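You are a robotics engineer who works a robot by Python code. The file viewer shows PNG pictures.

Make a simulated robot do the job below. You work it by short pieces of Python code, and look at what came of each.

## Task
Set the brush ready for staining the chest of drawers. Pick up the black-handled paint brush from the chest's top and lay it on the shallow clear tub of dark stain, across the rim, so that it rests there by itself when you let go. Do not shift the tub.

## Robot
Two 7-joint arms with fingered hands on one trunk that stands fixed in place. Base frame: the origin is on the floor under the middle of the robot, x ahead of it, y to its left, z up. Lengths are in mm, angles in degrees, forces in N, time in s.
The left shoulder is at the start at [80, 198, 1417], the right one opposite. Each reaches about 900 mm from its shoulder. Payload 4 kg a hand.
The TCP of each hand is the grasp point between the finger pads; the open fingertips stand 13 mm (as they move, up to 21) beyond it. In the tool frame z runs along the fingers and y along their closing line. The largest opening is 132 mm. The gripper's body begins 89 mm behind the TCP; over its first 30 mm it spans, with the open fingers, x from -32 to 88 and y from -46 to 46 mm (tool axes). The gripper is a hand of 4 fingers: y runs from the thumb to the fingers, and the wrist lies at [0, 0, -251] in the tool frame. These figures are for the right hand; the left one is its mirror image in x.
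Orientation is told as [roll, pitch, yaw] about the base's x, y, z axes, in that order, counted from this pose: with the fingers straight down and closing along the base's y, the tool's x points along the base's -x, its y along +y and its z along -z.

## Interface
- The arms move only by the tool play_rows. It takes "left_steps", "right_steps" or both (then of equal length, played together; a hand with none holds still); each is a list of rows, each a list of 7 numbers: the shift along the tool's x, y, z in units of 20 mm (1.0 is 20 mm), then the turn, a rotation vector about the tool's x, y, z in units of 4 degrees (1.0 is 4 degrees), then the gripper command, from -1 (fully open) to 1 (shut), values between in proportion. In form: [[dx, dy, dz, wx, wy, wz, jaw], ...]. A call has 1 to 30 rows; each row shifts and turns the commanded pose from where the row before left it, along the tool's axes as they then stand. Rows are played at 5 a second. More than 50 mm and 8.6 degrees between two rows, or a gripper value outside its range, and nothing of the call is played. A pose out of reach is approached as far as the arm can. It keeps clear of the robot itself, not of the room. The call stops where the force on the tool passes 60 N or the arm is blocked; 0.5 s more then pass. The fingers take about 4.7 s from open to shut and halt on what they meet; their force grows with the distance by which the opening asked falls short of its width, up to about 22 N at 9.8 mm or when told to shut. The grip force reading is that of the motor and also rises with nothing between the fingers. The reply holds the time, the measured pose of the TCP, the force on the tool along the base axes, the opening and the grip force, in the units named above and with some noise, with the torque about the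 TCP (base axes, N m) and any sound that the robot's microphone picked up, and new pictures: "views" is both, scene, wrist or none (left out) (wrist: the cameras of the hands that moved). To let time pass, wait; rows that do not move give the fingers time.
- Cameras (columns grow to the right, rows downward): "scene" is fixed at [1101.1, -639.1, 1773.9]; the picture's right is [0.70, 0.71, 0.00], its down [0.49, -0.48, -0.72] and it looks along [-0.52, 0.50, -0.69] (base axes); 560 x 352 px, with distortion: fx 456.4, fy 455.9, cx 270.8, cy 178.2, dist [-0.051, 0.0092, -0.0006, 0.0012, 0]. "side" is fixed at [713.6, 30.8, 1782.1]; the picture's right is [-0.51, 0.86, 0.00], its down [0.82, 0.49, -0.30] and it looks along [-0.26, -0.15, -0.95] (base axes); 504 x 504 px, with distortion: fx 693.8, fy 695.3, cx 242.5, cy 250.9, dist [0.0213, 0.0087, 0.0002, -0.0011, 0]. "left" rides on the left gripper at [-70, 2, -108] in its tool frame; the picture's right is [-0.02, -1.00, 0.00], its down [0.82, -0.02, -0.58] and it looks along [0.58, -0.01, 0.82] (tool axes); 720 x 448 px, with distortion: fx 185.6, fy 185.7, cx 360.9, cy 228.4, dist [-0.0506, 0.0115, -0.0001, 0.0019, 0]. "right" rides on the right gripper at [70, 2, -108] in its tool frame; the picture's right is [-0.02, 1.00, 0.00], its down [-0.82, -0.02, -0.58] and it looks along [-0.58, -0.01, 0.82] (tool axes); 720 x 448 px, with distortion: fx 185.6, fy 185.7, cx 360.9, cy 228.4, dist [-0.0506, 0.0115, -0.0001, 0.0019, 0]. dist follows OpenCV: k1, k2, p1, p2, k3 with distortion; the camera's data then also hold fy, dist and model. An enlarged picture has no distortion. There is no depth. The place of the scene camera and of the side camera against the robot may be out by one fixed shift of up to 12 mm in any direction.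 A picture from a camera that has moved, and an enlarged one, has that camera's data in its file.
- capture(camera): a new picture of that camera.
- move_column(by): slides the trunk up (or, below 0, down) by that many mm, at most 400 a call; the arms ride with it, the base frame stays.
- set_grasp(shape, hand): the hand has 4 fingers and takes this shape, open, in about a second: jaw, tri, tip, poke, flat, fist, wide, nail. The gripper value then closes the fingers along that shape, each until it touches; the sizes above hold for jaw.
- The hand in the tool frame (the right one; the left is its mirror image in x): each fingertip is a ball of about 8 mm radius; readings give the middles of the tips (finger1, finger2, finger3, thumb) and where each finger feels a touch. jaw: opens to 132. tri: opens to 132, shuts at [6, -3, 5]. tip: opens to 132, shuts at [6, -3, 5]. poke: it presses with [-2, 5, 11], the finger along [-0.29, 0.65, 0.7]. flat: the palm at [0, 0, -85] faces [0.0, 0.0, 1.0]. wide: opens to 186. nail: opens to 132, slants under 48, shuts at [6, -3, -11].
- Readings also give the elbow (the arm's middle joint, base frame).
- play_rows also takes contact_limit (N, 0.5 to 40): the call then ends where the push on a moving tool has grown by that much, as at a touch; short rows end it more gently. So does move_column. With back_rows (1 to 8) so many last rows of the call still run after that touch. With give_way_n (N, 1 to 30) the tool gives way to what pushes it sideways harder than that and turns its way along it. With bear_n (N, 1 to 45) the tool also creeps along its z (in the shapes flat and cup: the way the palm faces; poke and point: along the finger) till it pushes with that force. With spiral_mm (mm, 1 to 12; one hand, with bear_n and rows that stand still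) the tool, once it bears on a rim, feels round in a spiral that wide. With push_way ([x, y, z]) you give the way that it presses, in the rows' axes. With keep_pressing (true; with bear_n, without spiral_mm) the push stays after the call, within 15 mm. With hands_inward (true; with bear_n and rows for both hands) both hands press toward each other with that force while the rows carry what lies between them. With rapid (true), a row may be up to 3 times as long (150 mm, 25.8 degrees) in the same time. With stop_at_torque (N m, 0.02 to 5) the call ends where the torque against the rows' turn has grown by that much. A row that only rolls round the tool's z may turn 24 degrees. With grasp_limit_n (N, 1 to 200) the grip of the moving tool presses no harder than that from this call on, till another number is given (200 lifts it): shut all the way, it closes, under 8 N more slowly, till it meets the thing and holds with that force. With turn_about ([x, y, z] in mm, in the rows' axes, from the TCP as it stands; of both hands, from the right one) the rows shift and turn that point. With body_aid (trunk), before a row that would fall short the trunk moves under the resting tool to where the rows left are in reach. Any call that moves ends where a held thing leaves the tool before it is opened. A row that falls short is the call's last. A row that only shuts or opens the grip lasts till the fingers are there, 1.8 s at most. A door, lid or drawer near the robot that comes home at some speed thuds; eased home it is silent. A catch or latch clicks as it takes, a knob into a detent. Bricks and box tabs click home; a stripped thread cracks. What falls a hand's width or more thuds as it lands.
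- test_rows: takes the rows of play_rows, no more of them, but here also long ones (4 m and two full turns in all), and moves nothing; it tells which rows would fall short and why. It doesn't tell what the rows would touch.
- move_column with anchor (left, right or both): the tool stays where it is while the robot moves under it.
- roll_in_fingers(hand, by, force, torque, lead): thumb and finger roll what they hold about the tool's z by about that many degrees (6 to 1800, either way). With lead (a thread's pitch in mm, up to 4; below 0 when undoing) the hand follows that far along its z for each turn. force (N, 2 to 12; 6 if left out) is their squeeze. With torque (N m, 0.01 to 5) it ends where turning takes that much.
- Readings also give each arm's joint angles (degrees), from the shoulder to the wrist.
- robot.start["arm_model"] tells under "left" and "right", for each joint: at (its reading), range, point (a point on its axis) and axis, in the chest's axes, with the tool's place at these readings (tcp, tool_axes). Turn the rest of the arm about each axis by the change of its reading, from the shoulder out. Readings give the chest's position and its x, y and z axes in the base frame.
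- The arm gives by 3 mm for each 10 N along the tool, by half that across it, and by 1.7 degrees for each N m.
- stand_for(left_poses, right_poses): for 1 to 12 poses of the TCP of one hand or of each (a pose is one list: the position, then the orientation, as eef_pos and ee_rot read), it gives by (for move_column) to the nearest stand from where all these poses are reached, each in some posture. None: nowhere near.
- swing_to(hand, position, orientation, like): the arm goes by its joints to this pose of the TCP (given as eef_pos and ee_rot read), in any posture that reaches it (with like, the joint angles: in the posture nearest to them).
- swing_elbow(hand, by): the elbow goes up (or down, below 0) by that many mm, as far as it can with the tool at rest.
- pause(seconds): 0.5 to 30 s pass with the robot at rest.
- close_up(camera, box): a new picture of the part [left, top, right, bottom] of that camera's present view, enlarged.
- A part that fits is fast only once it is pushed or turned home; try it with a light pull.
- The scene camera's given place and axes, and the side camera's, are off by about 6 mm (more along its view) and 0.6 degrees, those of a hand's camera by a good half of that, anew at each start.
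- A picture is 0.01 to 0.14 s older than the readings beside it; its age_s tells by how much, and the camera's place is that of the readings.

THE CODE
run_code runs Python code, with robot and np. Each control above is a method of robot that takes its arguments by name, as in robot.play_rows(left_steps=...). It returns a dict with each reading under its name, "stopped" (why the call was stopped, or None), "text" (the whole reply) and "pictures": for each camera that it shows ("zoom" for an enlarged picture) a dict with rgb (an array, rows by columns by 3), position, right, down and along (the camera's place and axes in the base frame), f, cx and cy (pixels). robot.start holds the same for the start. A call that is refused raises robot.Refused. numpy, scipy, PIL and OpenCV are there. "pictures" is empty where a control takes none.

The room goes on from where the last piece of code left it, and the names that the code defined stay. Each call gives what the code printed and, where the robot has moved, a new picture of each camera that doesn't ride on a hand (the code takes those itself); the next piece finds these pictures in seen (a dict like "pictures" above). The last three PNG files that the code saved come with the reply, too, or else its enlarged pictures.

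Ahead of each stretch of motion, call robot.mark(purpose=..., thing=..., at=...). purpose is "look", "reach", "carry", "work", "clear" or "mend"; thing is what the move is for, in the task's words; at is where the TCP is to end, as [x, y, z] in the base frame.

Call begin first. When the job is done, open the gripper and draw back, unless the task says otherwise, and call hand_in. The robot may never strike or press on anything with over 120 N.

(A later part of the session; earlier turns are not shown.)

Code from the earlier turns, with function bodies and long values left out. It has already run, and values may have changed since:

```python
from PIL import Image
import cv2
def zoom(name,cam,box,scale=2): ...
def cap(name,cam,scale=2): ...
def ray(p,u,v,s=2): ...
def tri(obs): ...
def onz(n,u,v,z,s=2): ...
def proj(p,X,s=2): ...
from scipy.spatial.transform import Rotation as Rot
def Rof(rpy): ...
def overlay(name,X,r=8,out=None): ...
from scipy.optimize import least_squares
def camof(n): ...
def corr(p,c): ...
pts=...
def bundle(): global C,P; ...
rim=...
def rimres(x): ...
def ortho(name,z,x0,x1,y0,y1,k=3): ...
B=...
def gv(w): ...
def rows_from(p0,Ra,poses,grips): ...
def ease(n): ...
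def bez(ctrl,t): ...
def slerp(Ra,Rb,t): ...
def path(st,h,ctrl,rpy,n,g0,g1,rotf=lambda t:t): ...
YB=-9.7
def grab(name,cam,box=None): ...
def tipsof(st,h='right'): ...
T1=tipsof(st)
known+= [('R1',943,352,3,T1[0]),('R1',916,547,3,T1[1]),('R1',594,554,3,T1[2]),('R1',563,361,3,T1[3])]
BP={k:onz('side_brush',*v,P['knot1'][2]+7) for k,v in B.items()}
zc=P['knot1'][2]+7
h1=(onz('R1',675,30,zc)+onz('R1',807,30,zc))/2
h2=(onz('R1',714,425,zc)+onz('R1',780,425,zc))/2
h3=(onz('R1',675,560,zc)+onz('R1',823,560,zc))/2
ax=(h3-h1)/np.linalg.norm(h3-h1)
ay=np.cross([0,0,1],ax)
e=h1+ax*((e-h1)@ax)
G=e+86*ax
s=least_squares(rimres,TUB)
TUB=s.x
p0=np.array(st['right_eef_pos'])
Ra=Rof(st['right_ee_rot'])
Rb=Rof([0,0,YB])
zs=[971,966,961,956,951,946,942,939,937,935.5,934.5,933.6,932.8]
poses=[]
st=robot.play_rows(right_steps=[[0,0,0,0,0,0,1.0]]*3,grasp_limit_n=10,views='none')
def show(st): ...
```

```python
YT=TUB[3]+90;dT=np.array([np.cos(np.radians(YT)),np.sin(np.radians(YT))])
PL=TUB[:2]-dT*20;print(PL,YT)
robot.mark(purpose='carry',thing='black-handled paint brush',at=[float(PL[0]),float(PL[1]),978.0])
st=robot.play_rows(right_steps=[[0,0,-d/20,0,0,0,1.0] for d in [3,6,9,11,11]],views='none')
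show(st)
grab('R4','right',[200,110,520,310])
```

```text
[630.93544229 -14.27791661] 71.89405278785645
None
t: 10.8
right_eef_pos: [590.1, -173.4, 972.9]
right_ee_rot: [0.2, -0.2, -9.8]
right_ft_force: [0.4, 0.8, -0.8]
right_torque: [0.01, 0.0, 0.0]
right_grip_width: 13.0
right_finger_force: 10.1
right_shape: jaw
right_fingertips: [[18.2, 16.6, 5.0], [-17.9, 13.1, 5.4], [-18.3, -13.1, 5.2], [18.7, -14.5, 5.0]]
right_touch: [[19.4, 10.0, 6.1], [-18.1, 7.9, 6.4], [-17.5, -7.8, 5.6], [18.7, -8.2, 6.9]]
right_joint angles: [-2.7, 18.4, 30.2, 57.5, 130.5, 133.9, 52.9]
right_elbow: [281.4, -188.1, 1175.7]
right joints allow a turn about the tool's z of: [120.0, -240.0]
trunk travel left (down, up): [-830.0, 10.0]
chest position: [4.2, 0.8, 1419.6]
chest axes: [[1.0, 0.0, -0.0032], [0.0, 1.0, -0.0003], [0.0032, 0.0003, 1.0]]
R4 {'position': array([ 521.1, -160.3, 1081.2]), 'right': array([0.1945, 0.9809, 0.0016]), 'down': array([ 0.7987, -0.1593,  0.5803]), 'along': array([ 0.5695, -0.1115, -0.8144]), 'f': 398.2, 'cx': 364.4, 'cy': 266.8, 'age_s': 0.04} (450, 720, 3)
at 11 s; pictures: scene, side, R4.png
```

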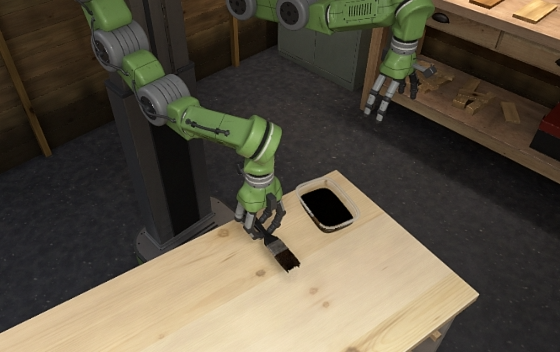

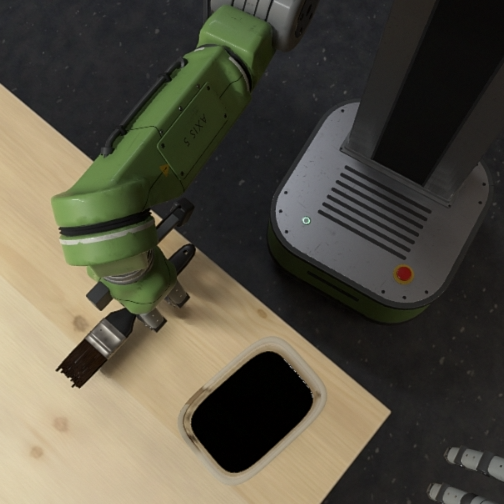

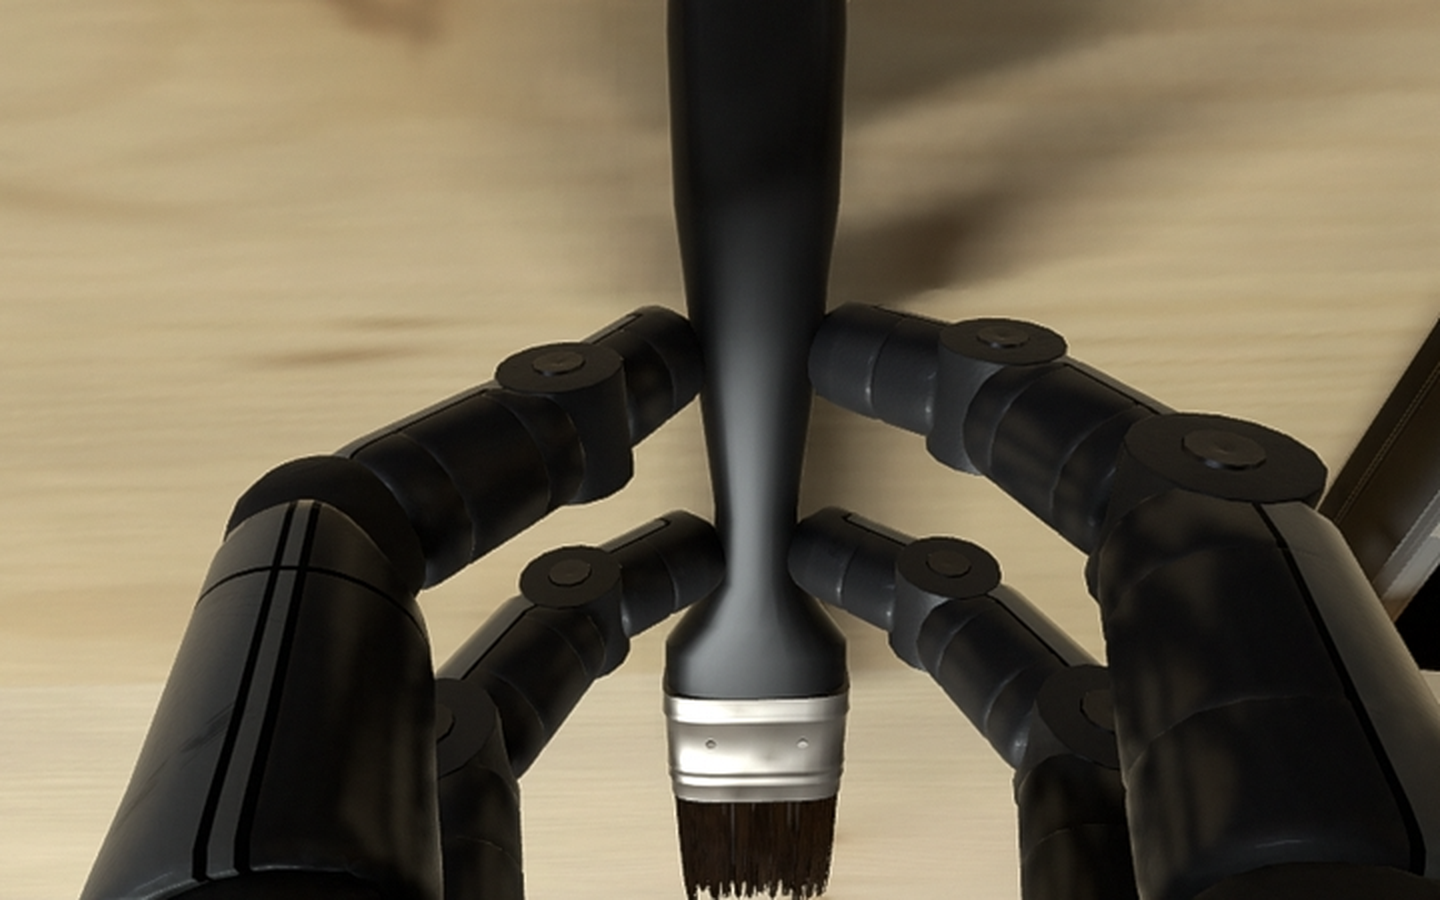

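```python
p0=np.array(st['right_eef_pos'])
rr=path(st,'right',[[p0[0],p0[1]+5,1035],[PL[0],PL[1]-5,1045],[PL[0],PL[1],995]],[0,0,YT],17,1,1)
# clearance of the brush above the rim along the way
p=p0.copy();R=Rof(st['right_ee_rot']);low=1e9
for r in rr:
    p=p+R@np.array(r[:3])*20;R=R@Rot.from_rotvec(np.radians(np.array(r[3:6])*4)).as_matrix()
    for x in np.linspace(-135,90,20):
        q=p+R@[x,0,14]
        if np.linalg.norm(q[:2]-TUB[:2])<115: low=min(low,q[2])
print('lowest near tub',low,'max turn',max(np.linalg.norm(r[3:6])*4 for r in rr))
t=robot.test_rows(right_steps=rr)['text'];print(t)
if 'every row' in t and low>975:
    st=robot.play_rows(right_steps=rr,views='none');show(st)
    grab('R5','right',[160,80,560,330]);grab('L5','left',[410,90,610,215]);grab('scene5','scene',[265,160,395,241])
```

```text
lowest near tub 981.0 max turn 7.199989522711442
every row is in reach
right fingertips at the last pose, as now bent (base frame): [[610.0, -26.0, 990.0], [624.0, 7.0, 990.0], [649.0, -1.0, 990.0], [640.0, -36.0, 990.0]]
None
t: 14.8
right_eef_pos: [631.8, -13.8, 994.0]
right_ee_rot: [0.1, 0.2, 71.7]
right_ft_force: [0.3, 0.2, -0.6]
right_torque: [-0.01, 0.01, 0.03]
right_grip_width: 12.4
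right_finger_force: 10.2
right_shape: jaw
right_fingertips: [[17.1, 15.2, 4.4], [-17.9, 13.1, 5.4], [-18.3, -13.1, 5.2], [17.5, -14.4, 6.2]]
right_touch: [[18.7, 9.7, 5.4], [-17.6, 8.0, 5.4], [-17.7, -8.8, 5.6], [19.7, -10.1, 7.5]]
right_joint angles: [-18.6, 38.8, 23.6, 35.2, 138.7, 120.5, -4.3]
right_elbow: [336.0, -110.5, 1244.4]
right joints allow a turn about the tool's z of: [180.0, -170.0]
trunk travel left (down, up): [-830.0, 10.0]
chest position: [5.6, 0.7, 1419.3]
chest axes: [[1.0, 0.0, -0.0034], [0.0, 1.0, -0.0007], [0.0034, 0.0007, 1.0]]
R5 {'position': array([ 608.4,  -79.9, 1102.5]), 'right': array([-0.9409,  0.3387,  0.001 ]), 'down': array([0.2776, 0.7692, 0.5756]), 'along': array([ 0.1941,  0.5418, -0.8178]), 'f': 314.7, 'cx': 364.6, 'cy': 267.3, 'age_s': 0.025} (450, 720, 3)
L5 {'position': array([ 679.4,  268.2, 1220.3]), 'right': array([ 0.0255, -0.9997,  0.0011]), 'down': array([-0.8144, -0.0202,  0.5799]), 'along': array([-0.5797, -0.0157, -0.8147]), 'f': 629.5, 'cx': -167.1, 'cy': 494.2, 'age_s': 0.03} (450, 720, 3)
scene5 {'position': array([1101.1, -639.1, 1773.9]), 'right': array([0.6994, 0.7147, 0.    ]), 'down': array([ 0.4948, -0.4842, -0.7216]), 'along': array([-0.5157,  0.5047, -0.6923]), 'f': 1958.6, 'cx': 25.0, 'cy': 78.6, 'age_s': 0.087} (350, 560, 3)
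at 15 s; pictures: scene, side, R5.png, L5.png, scene5.png
```

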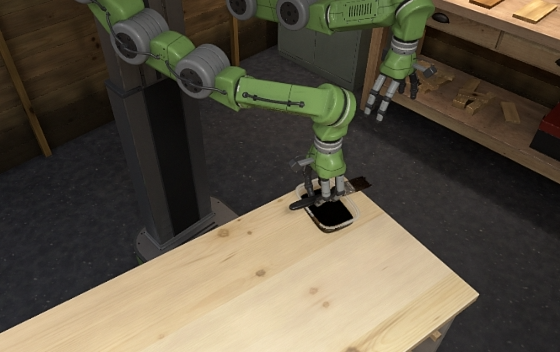

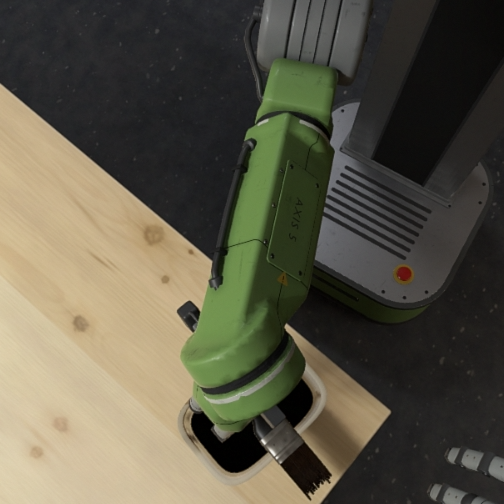

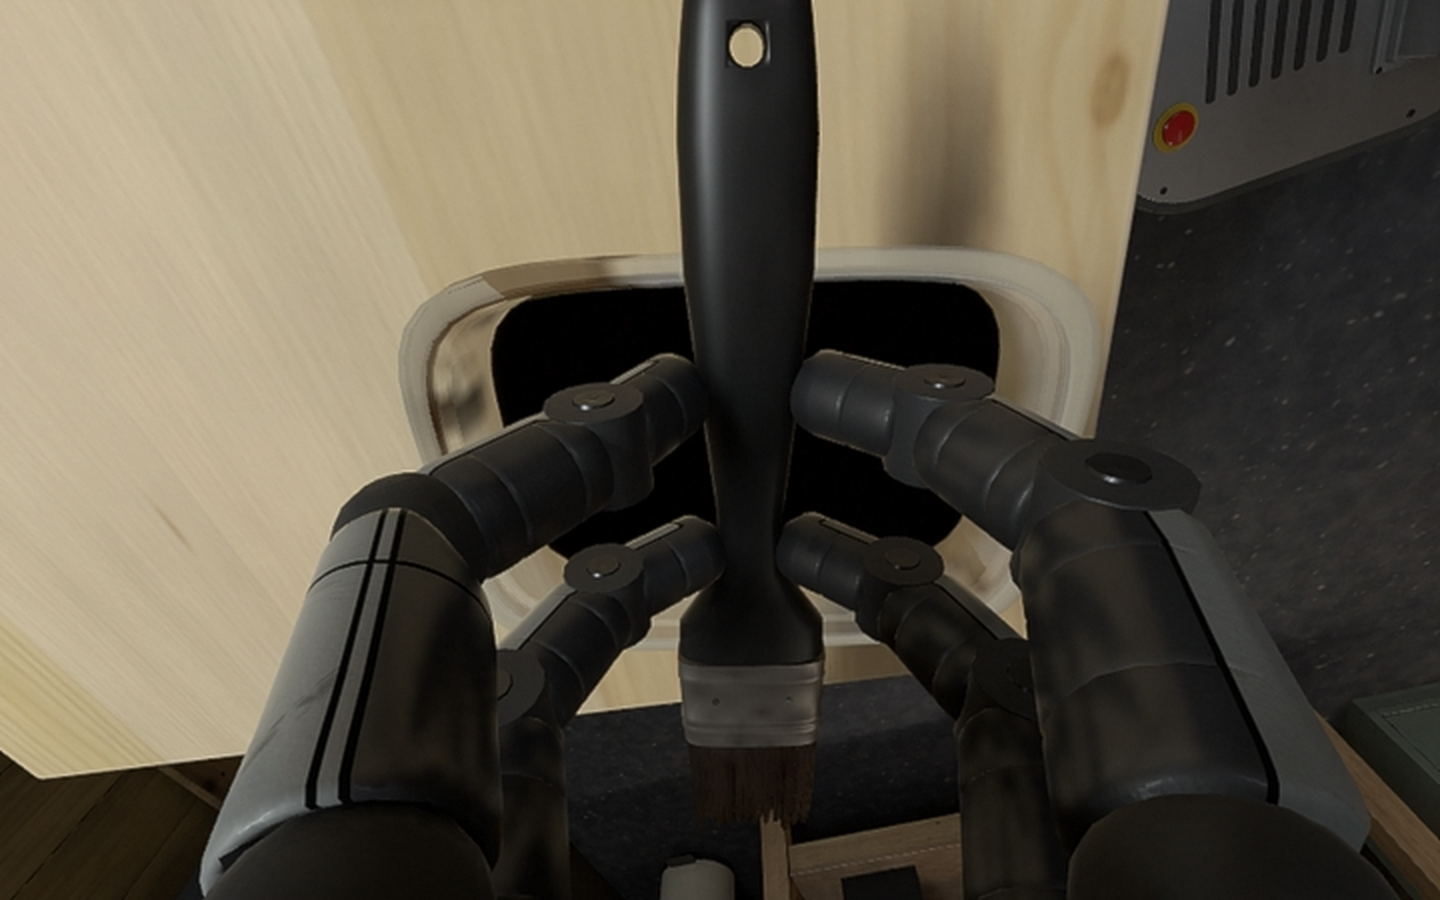

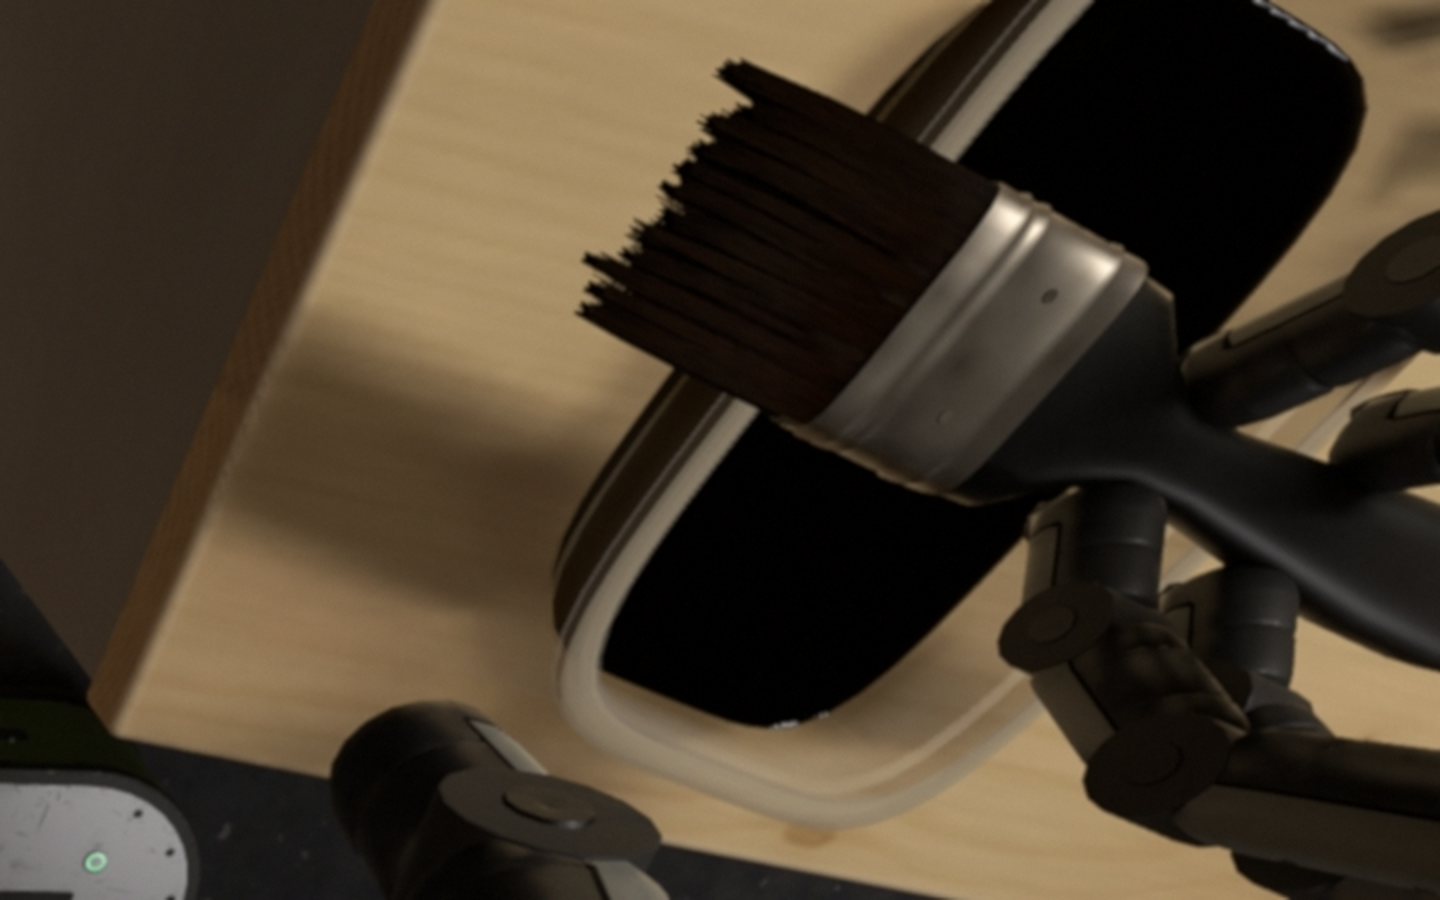

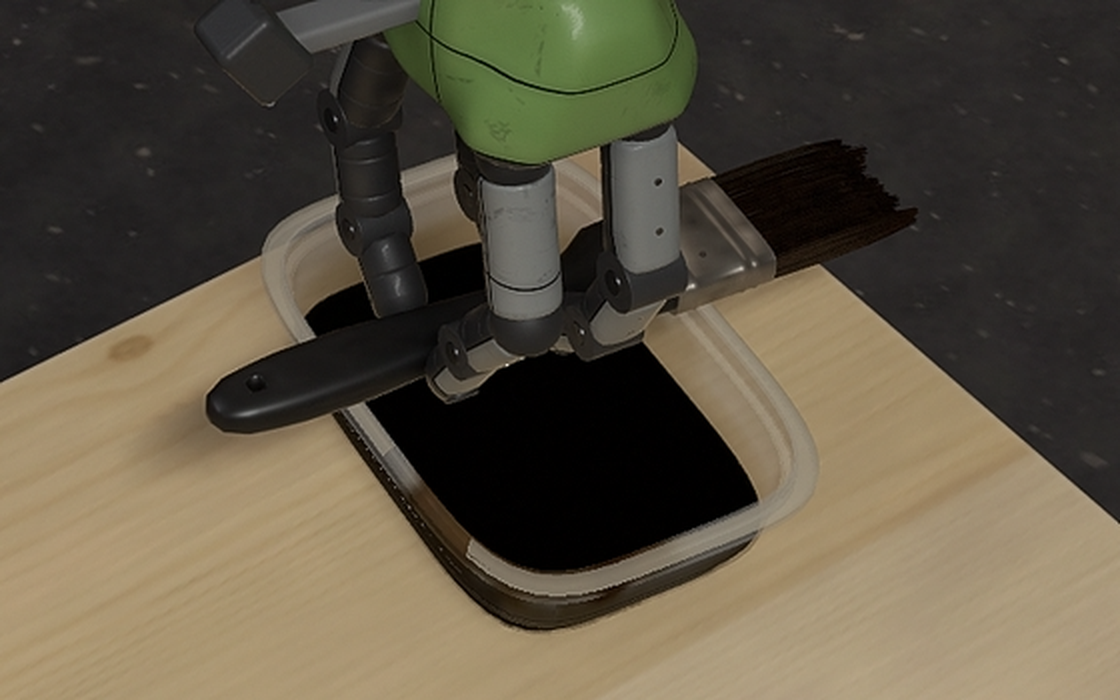

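```python
rim['R5']=[(900,245),(1000,251),(1060,275),(1098,320),(1105,370),(620,256),(540,262),(470,277),(420,306),(398,360),(408,430),(850,644),(650,650)]
rim['L5']=[(557,690),(585,742),(680,783),(780,818),(850,826),(940,795),(1020,728)]
s=least_squares(rimres,TUB);print(s.x.round(1),s.fun.round(1));TUB=s.x
dL=np.array([dT[1],-dT[0]])
def rel(X): return np.round([(X[:2]-TUB[:2])@dT,(X[:2]-TUB[:2])@dL,X[2]],1)
for k,o in {'hole':[('R5',746,44),('scene5',255,383)],'rivet':[('R5',716,702),('scene5',703,254),('L5',1049,296)],'tip':[('scene5',916,211),('L5',730,66)]}.items():
    X,er=tri(o);print(k,X,er,rel(X))
print([rel(t) for t in tipsof(st)])
for uv in [(830,247),(830,279),(840,644),(840,628)]: print(rel(onz('R5',*uv,TUB[2]+1)))
```

```text
[636.9   4.1 962.7 -18.1  81.9  57.3   4.7] [-0.9 -0.1 -0.7 -0.7 -0.7 -0.1  0.8  0.6  0.5  0.6  0.2  0.2  0.2  0.2  0.  -0.3 -0.4 -1.  -1.6 -1.2 -1.3 -0.9 -1.4 -1.   0.4  0.6  0.8  0.  -0.2 -0.2  0.2
  0.1  0.4 -0.6 -1.4 -0.3 -0.  -0.2  0.2  0.1 -0.6 -0.   0.7 -0.3 -0.5 -0.6 -0.2 -0.4  1.8  1.5  0.   0.1  1.6  1.3  1.3  0.9  0.4  0.4  1.3 -1.9 -1.3 -0.2
  0.7  0.3 -0.1  0.1  2.   0.3]
hole [609.2 -81.9 995.2] [0.4, 0.4] [-90.4   0.4 995.2]
rivet [660.9  44.6 993.3] [0.7, 0.7, 0.3] [ 45.9  10.3 993.3]
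tip [689.2 107.3 987.8] [0.1, 0.1] [114.3  17.7 987.8]
[array([-35.7, -14.5, 989.7]), array([ -0.7, -12.3, 988.6]), array([ -0.4,  13.9, 988.7]), array([-36.2,  15.1, 987.8])]
[-59.  -17.3 963.7]
[-52.7 -17.7 963.7]
[ 54.4 -27.3 963.7]
[ 47.7 -26.8 963.7]
at 15 s; pictures: none, as the robot has not moved
```

```python
p0=np.array(st['right_eef_pos']);Ra=Rof(st['right_ee_rot']);Rb=Rof([0,0,71.9])
PL=TUB[:2]-dT*20
zs=[991,987.5,984.5,982,980.5,979.5,978.7,977.9,977.1,976.3,975.5,974.7,974]
poses=[]
for i,z in enumerate(zs):
    t=min(1,(i+1)/3);xy=p0[:2]*(1-t)+PL*t;poses.append(([*xy,z],slerp(Ra,Rb,t)))
robot.mark(purpose='carry',thing='black-handled paint brush',at=[float(PL[0]),float(PL[1]),977.0])
st=robot.play_rows(right_steps=rows_from(p0,Ra,poses,[1]*len(zs)),contact_limit=1.5,views='none');show(st)
grab('R6','right',[160,80,560,330]);grab('L6','left',[410,90,610,215]);grab('scene6','scene',[265,160,395,241])
```

```text
stopped in row 12 (right hand): the force on the tool changed by as much as was asked; the commanded pose now lies on the row's line, as far along as the tool got
t: 17.6
right_eef_pos: [630.6, -13.7, 976.9]
right_ee_rot: [0.0, -0.1, 72.1]
right_ft_force: [0.6, -0.1, 1.3]
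right_torque: [-0.01, -0.02, -0.01]
right_grip_width: 12.4
right_finger_force: 9.8
right_shape: jaw
right_fingertips: [[17.1, 15.2, 4.4], [-17.9, 13.1, 5.4], [-18.3, -13.1, 5.2], [17.5, -14.4, 6.2]]
right_touch: [[19.1, 10.6, 6.0], [-18.6, 8.6, 5.5], [-17.8, -7.5, 6.3], [18.5, -9.5, 6.4]]
right_joint angles: [-18.4, 38.7, 21.4, 35.5, 140.7, 117.3, -3.1]
right_elbow: [333.3, -113.8, 1239.1]
right joints allow a turn about the tool's z of: [170.0, -170.0]
trunk travel left (down, up): [-830.0, 10.0]
chest position: [5.6, 0.7, 1419.3]
chest axes: [[1.0, 0.0, -0.0035], [0.0, 1.0, -0.0008], [0.0035, 0.0008, 1.0]]
stopped in row 12 (right hand): the force on the tool changed by as much as was asked; the commanded pose now lies on the row's line, as far along as the tool got
R6 {'position': array([ 607. ,  -80.5, 1084.8]), 'right': array([-0.9434,  0.3316,  0.0023]), 'down': array([0.2719, 0.7694, 0.578 ]), 'along': array([ 0.1899,  0.5459, -0.8161]), 'f': 314.7, 'cx': 364.6, 'cy': 267.3, 'age_s': 0.049} (450, 720, 3)
L6 {'position': array([ 679.7,  268.3, 1220.2]), 'right': array([ 0.0255, -0.9997,  0.0011]), 'down': array([-0.8144, -0.0202,  0.58  ]), 'along': array([-0.5798, -0.0157, -0.8146]), 'f': 629.5, 'cx': -167.1, 'cy': 494.2, 'age_s': 0.054} (450, 720, 3)
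scene6 {'position': array([1101.1, -639.1, 1773.9]), 'right': array([0.6994, 0.7147, 0.    ]), 'down': array([ 0.4948, -0.4842, -0.7216]), 'along': array([-0.5157,  0.5047, -0.6923]), 'f': 1958.6, 'cx': 25.0, 'cy': 78.6, 'age_s': 0.045} (350, 560, 3)
at 18 s; pictures: scene, side, R6.png, L6.png, scene6.png
```

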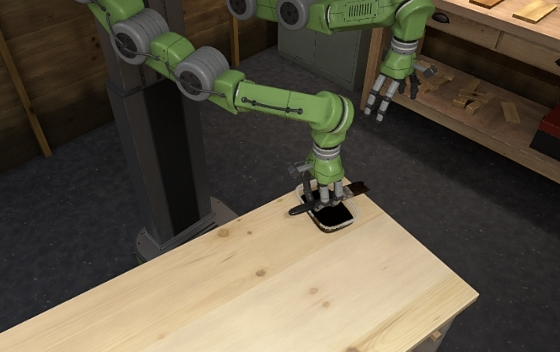

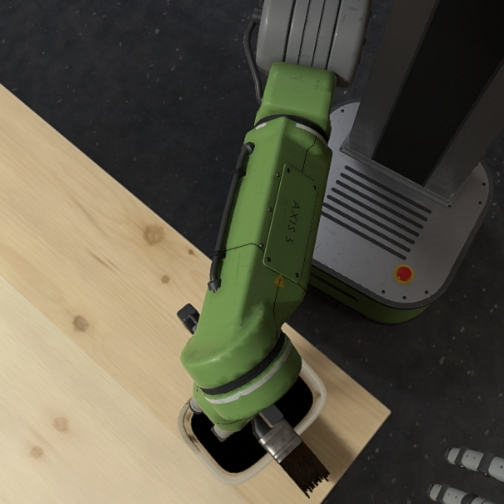

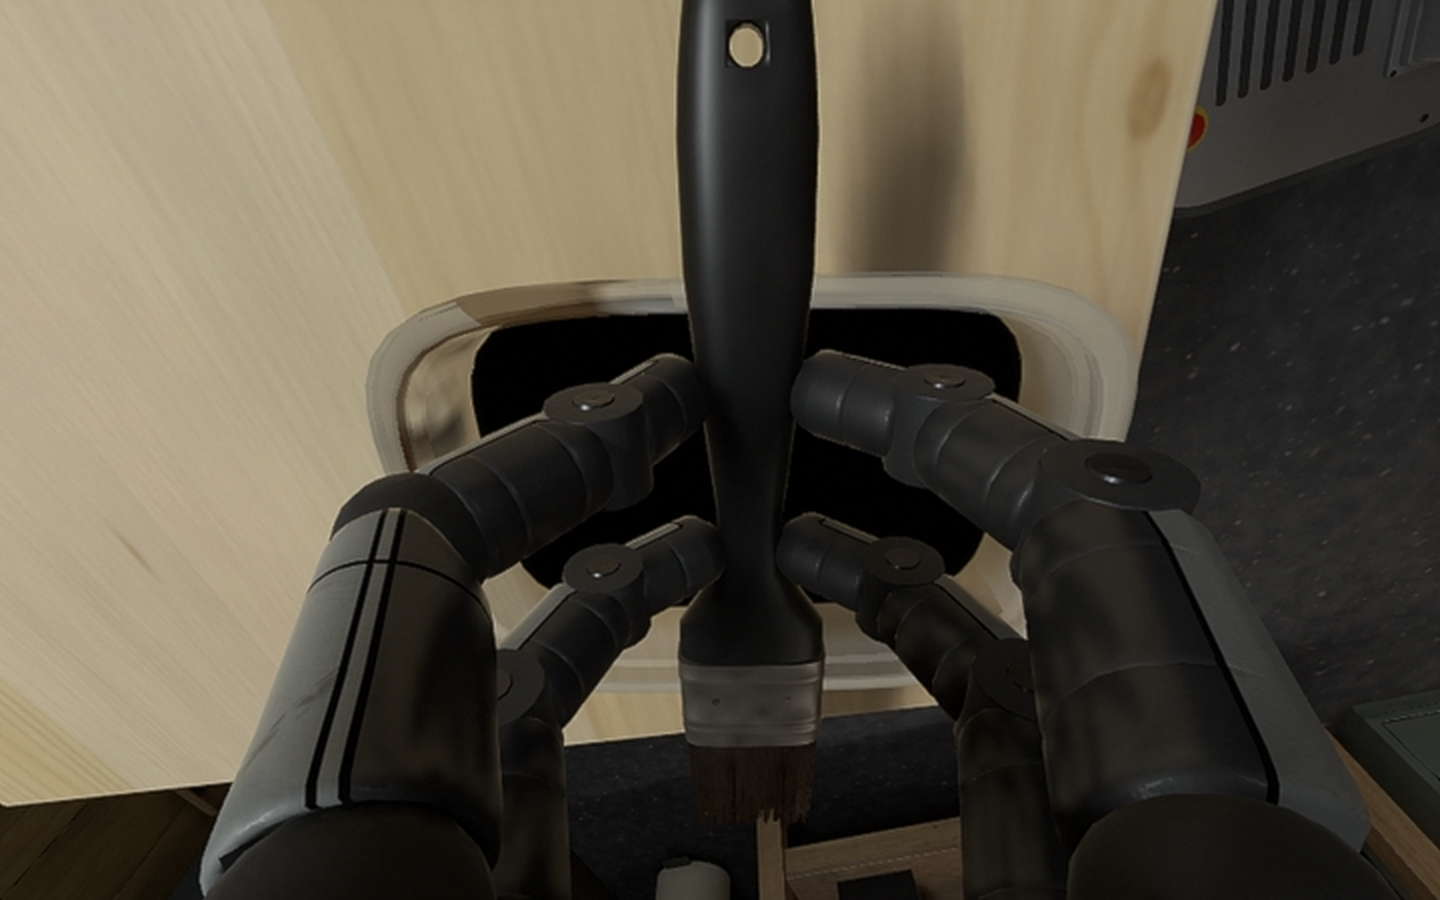

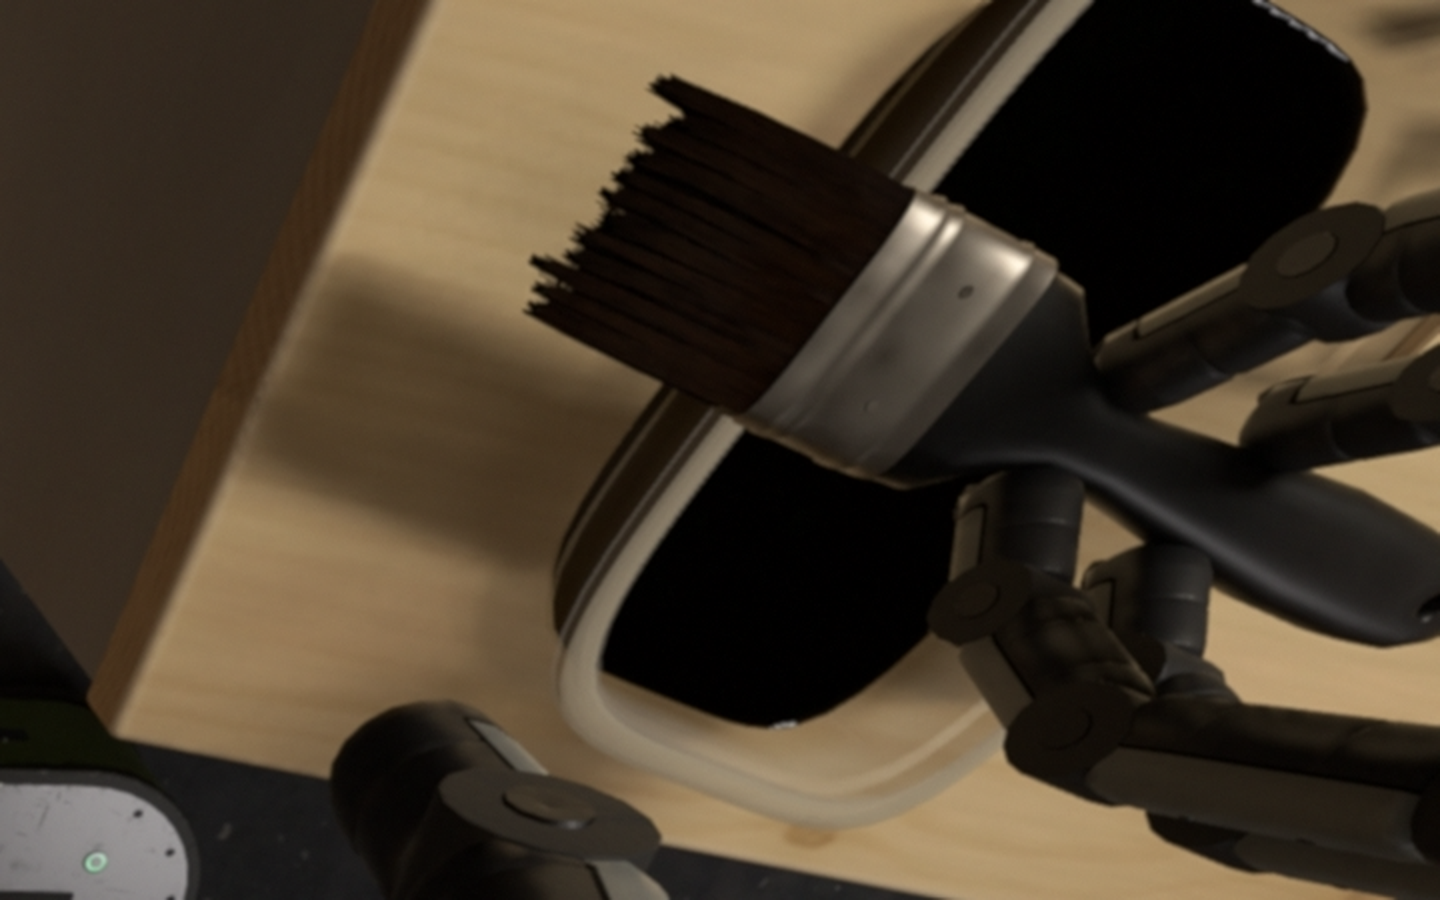

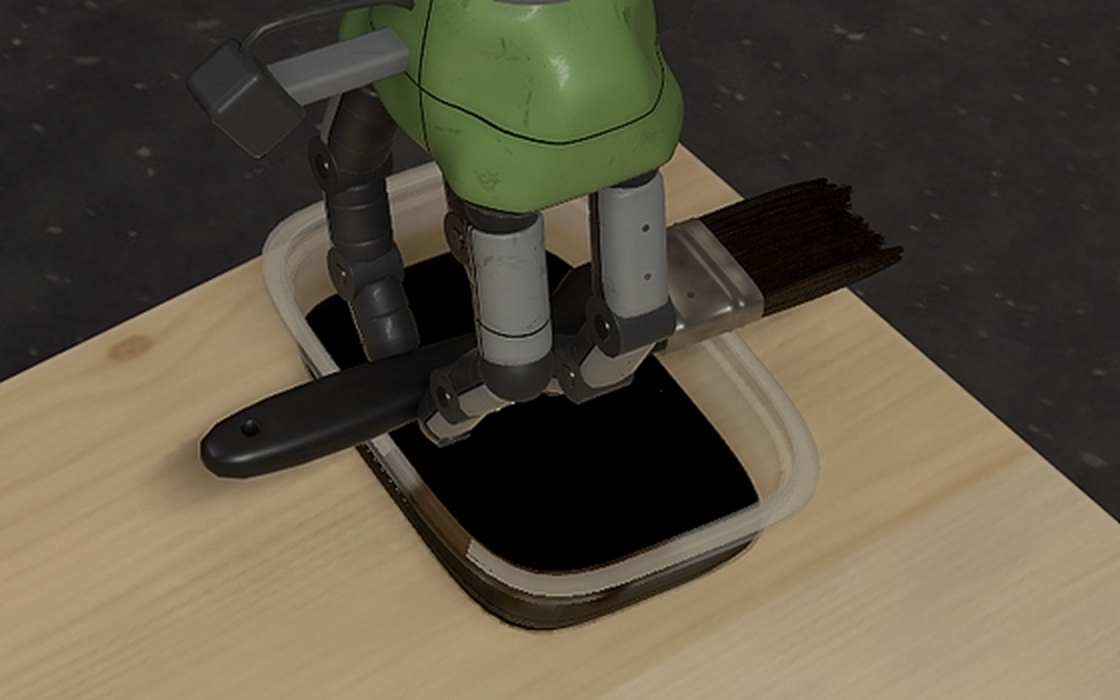

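```python
END=[585.,-95.,1095.]
robot.mark(purpose='clear',thing='black-handled paint brush',at=END)
st=robot.play_rows(right_steps=[[0,0,0,0,0,0,gv(40)]],views='none');show(st)
grab('R7','right',[160,80,560,330])
if st['right_grip_width']>34 and 'right_touch' not in st:
    p0=np.array(st['right_eef_pos'])
    rr=path(st,'right',[[p0[0],p0[1],1040],[p0[0],p0[1],1085],END],[0,0,72],11,gv(42),gv(70))
    t=robot.test_rows(right_steps=rr)['text'];print(t)
    if 'every row' in t:
        st=robot.play_rows(right_steps=rr,views='none');show(st)
        grab('L8','left',[410,80,650,230]);grab('scene8','scene',[265,160,395,241])
```

```text
None
t: 19.1
right_eef_pos: [630.3, -13.5, 976.7]
right_ee_rot: [0.0, -0.2, 72.1]
right_ft_force: [1.0, -1.0, 0.6]
right_mean force: [0.05, 0.03, 0.29]
right_torque: [-0.01, 0.03, 0.0]
right_grip_width: 37.8
right_finger_force: 0.1
right_shape: jaw
right_fingertips: [[18.0, 27.7, 6.9], [-18.1, 28.2, 4.7], [-17.9, -27.9, 5.1], [18.1, -28.0, 6.2]]
right_joint angles: [-18.4, 38.7, 21.5, 35.6, 140.7, 117.3, -3.1]
right_elbow: [333.3, -113.8, 1239.1]
right joints allow a turn about the tool's z of: [170.0, -170.0]
trunk travel left (down, up): [-830.0, 10.0]
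chest position: [5.5, 0.7, 1419.3]
chest axes: [[1.0, 0.0, -0.0034], [0.0, 1.0, -0.0008], [0.0034, 0.0008, 1.0]]
R7 {'position': array([ 606.8,  -80.5, 1084.5]), 'right': array([-0.9435,  0.3313,  0.0026]), 'down': array([0.2716, 0.7689, 0.5789]), 'along': array([ 0.1898,  0.5468, -0.8155]), 'f': 314.7, 'cx': 364.6, 'cy': 267.3, 'age_s': 0.05} (450, 720, 3)
every row is in reach
right fingertips at the last pose, as now bent (base frame): [[553.0, -105.0, 1091.0], [564.0, -71.0, 1092.0], [617.0, -88.0, 1092.0], [606.0, -122.0, 1091.0]]
None
t: 21.7
right_eef_pos: [584.7, -97.3, 1097.1]
right_ee_rot: [-0.1, 0.0, 72.1]
right_ft_force: [-0.1, 0.0, 0.2]
right_torque: [0.0, -0.02, -0.01]
right_grip_width: 70.5
right_finger_force: 0.1
right_shape: jaw
right_fingertips: [[18.5, 42.6, 5.6], [-17.4, 43.2, 4.6], [-17.8, -43.3, 4.9], [18.3, -42.8, 5.8]]
right_joint angles: [-11.3, 15.5, 62.3, 36.3, 117.5, 150.8, -33.3]
right_elbow: [291.6, -155.4, 1258.2]
right joints allow a turn about the tool's z of: [210.0, -150.0]
trunk travel left (down, up): [-830.0, 10.0]
chest position: [4.1, 0.6, 1420.8]
chest axes: [[1.0, 0.0, -0.0031], [0.0, 1.0, -0.0004], [0.0031, 0.0004, 1.0]]
L8 {'position': array([ 679.4,  267.8, 1220.4]), 'right': array([ 0.0255, -0.9997,  0.0008]), 'down': array([-0.8144, -0.0203,  0.58  ]), 'along': array([-0.5798, -0.0154, -0.8146]), 'f': 527.9, 'cx': -140.2, 'cy': 443.9, 'age_s': 0.049} (450, 720, 3)
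scene8 {'position': array([1101.1, -639.1, 1773.9]), 'right': array([0.6994, 0.7147, 0.    ]), 'down': array([ 0.4948, -0.4842, -0.7216]), 'along': array([-0.5157,  0.5047, -0.6923]), 'f': 1958.6, 'cx': 25.0, 'cy': 78.6, 'age_s': 0.04} (350, 560, 3)
at 22 s; pictures: scene, side, R7.png, L8.png, scene8.png
```

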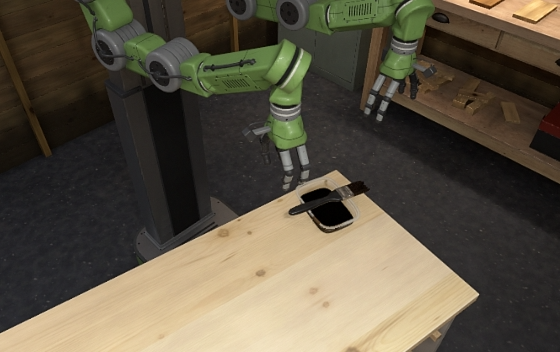

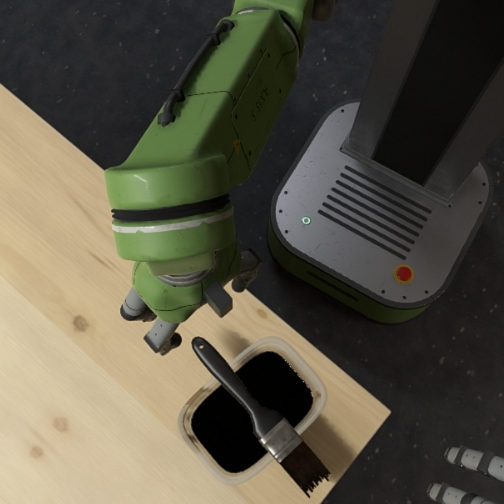

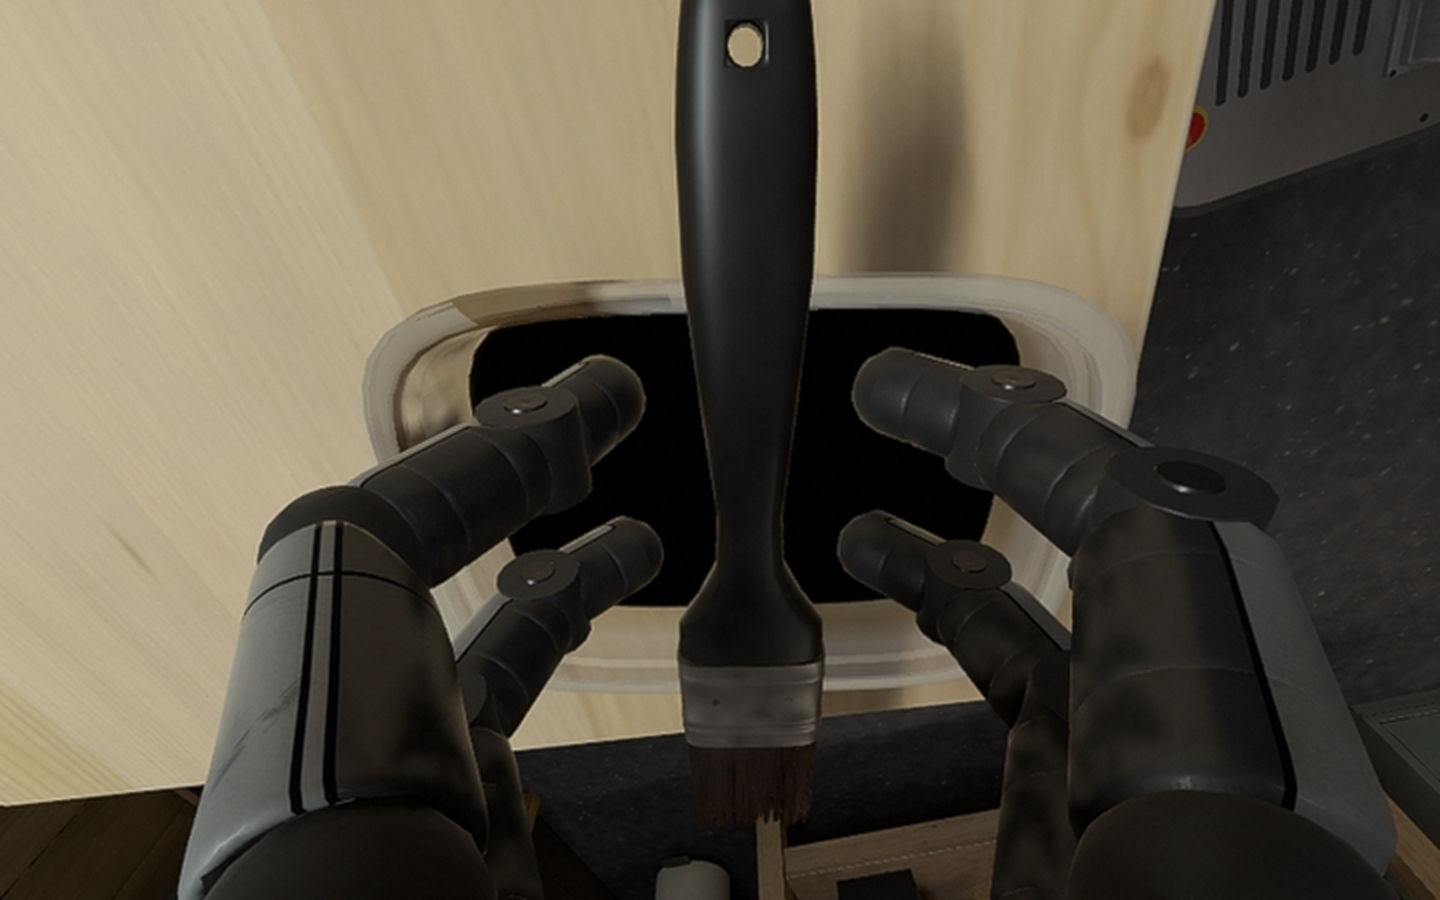

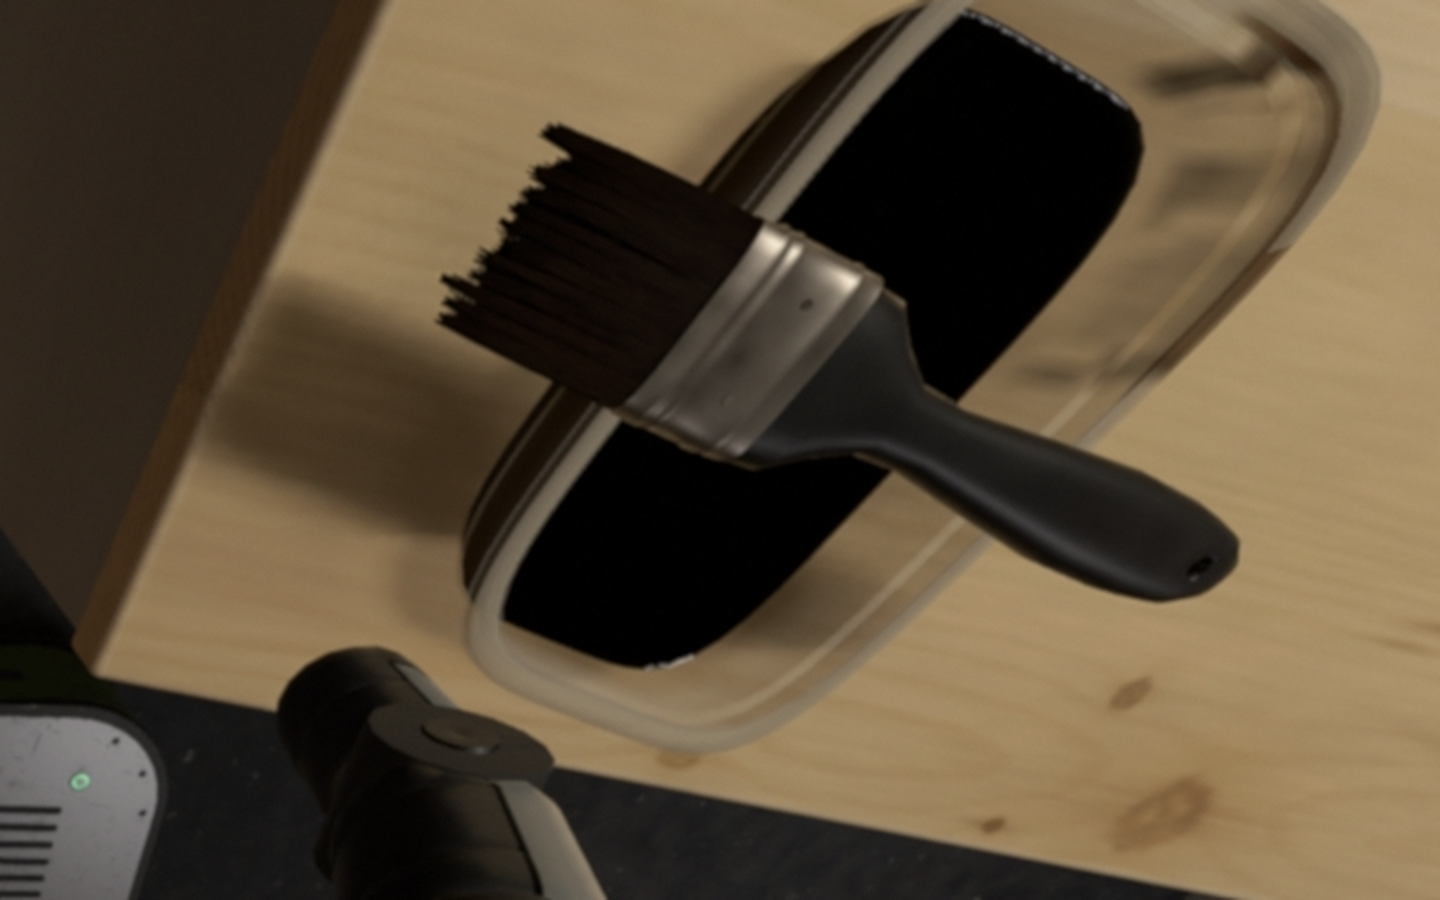

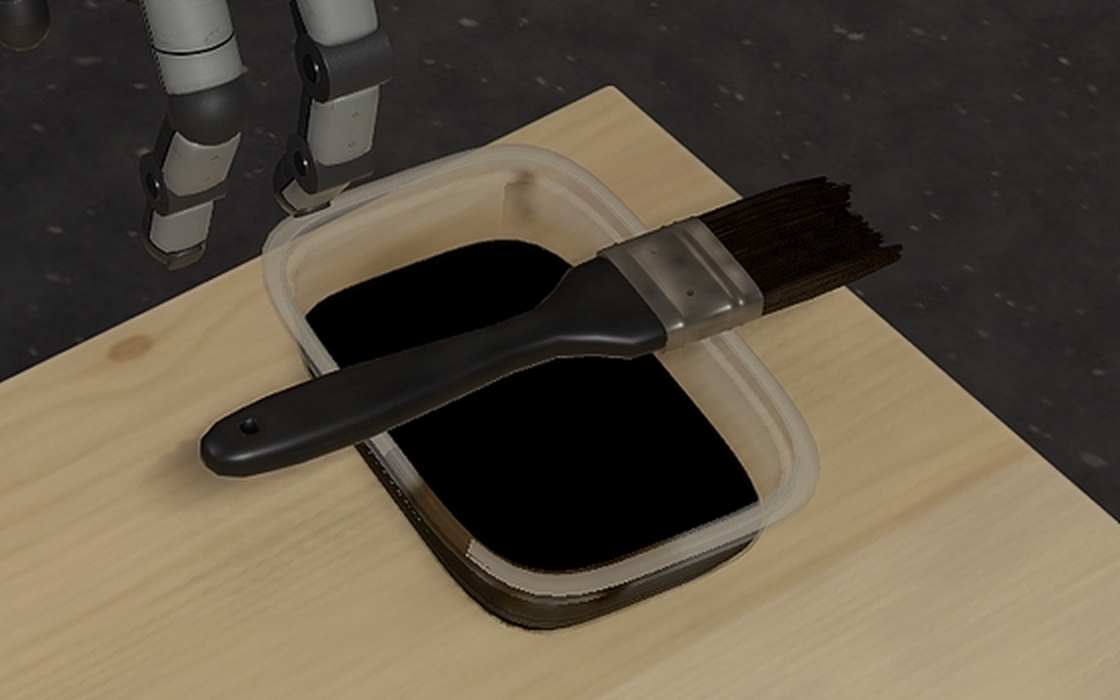

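```python
grab('side9','side',[165,325,335,495])
im=np.array(Image.open('side9.png')).copy()
for uv in rim['side_tub']: cv2.circle(im,uv,3,(255,0,0),-1)
Image.fromarray(im).save('side9.png')
```

```text
side9 {'position': array([ 713.6,   30.8, 1782.1]), 'right': array([-0.5111,  0.8595,  0.    ]), 'down': array([ 0.8194,  0.4872, -0.302 ]), 'along': array([-0.2596, -0.1543, -0.9533]), 'f': 2057.5, 'cx': 229.6, 'cy': -217.7, 'age_s': 0.063} (504, 504, 3)
at 22 s; pictures: side9.png
```

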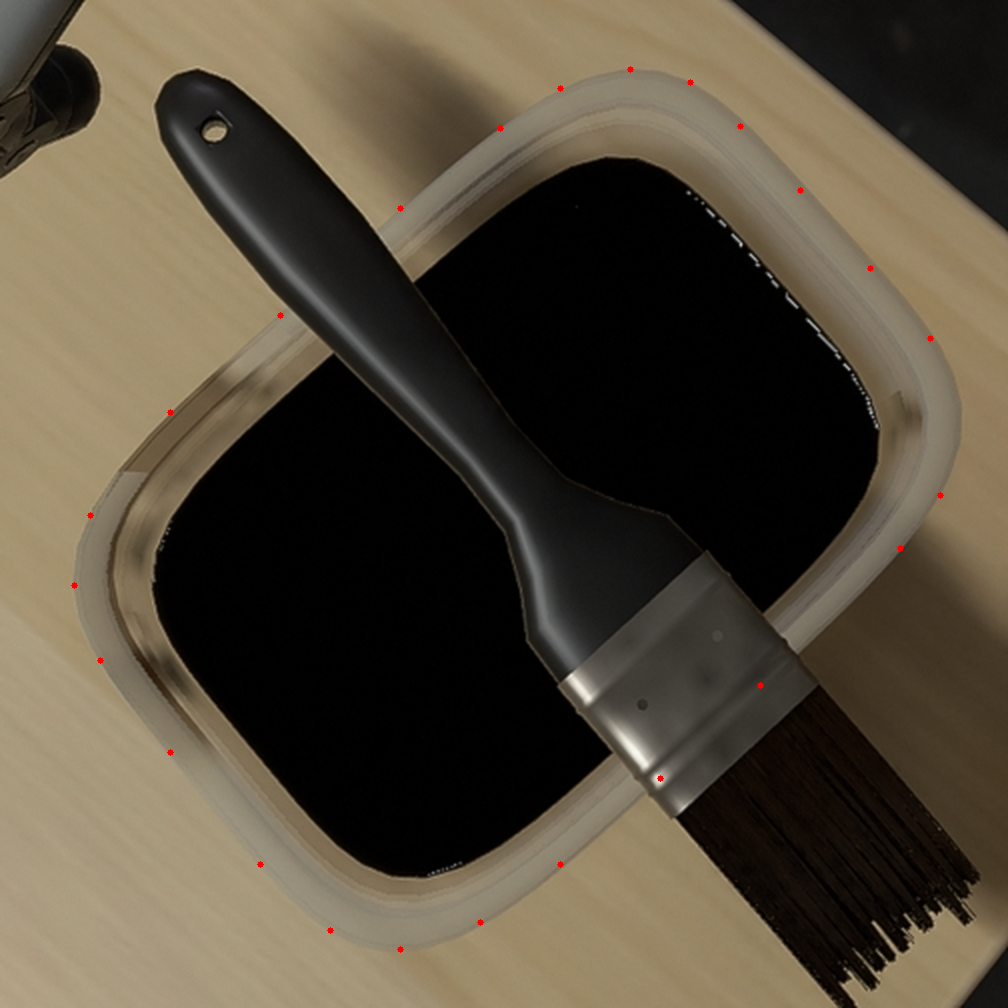

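Request:
hand_in()

```text
Handed in.
```

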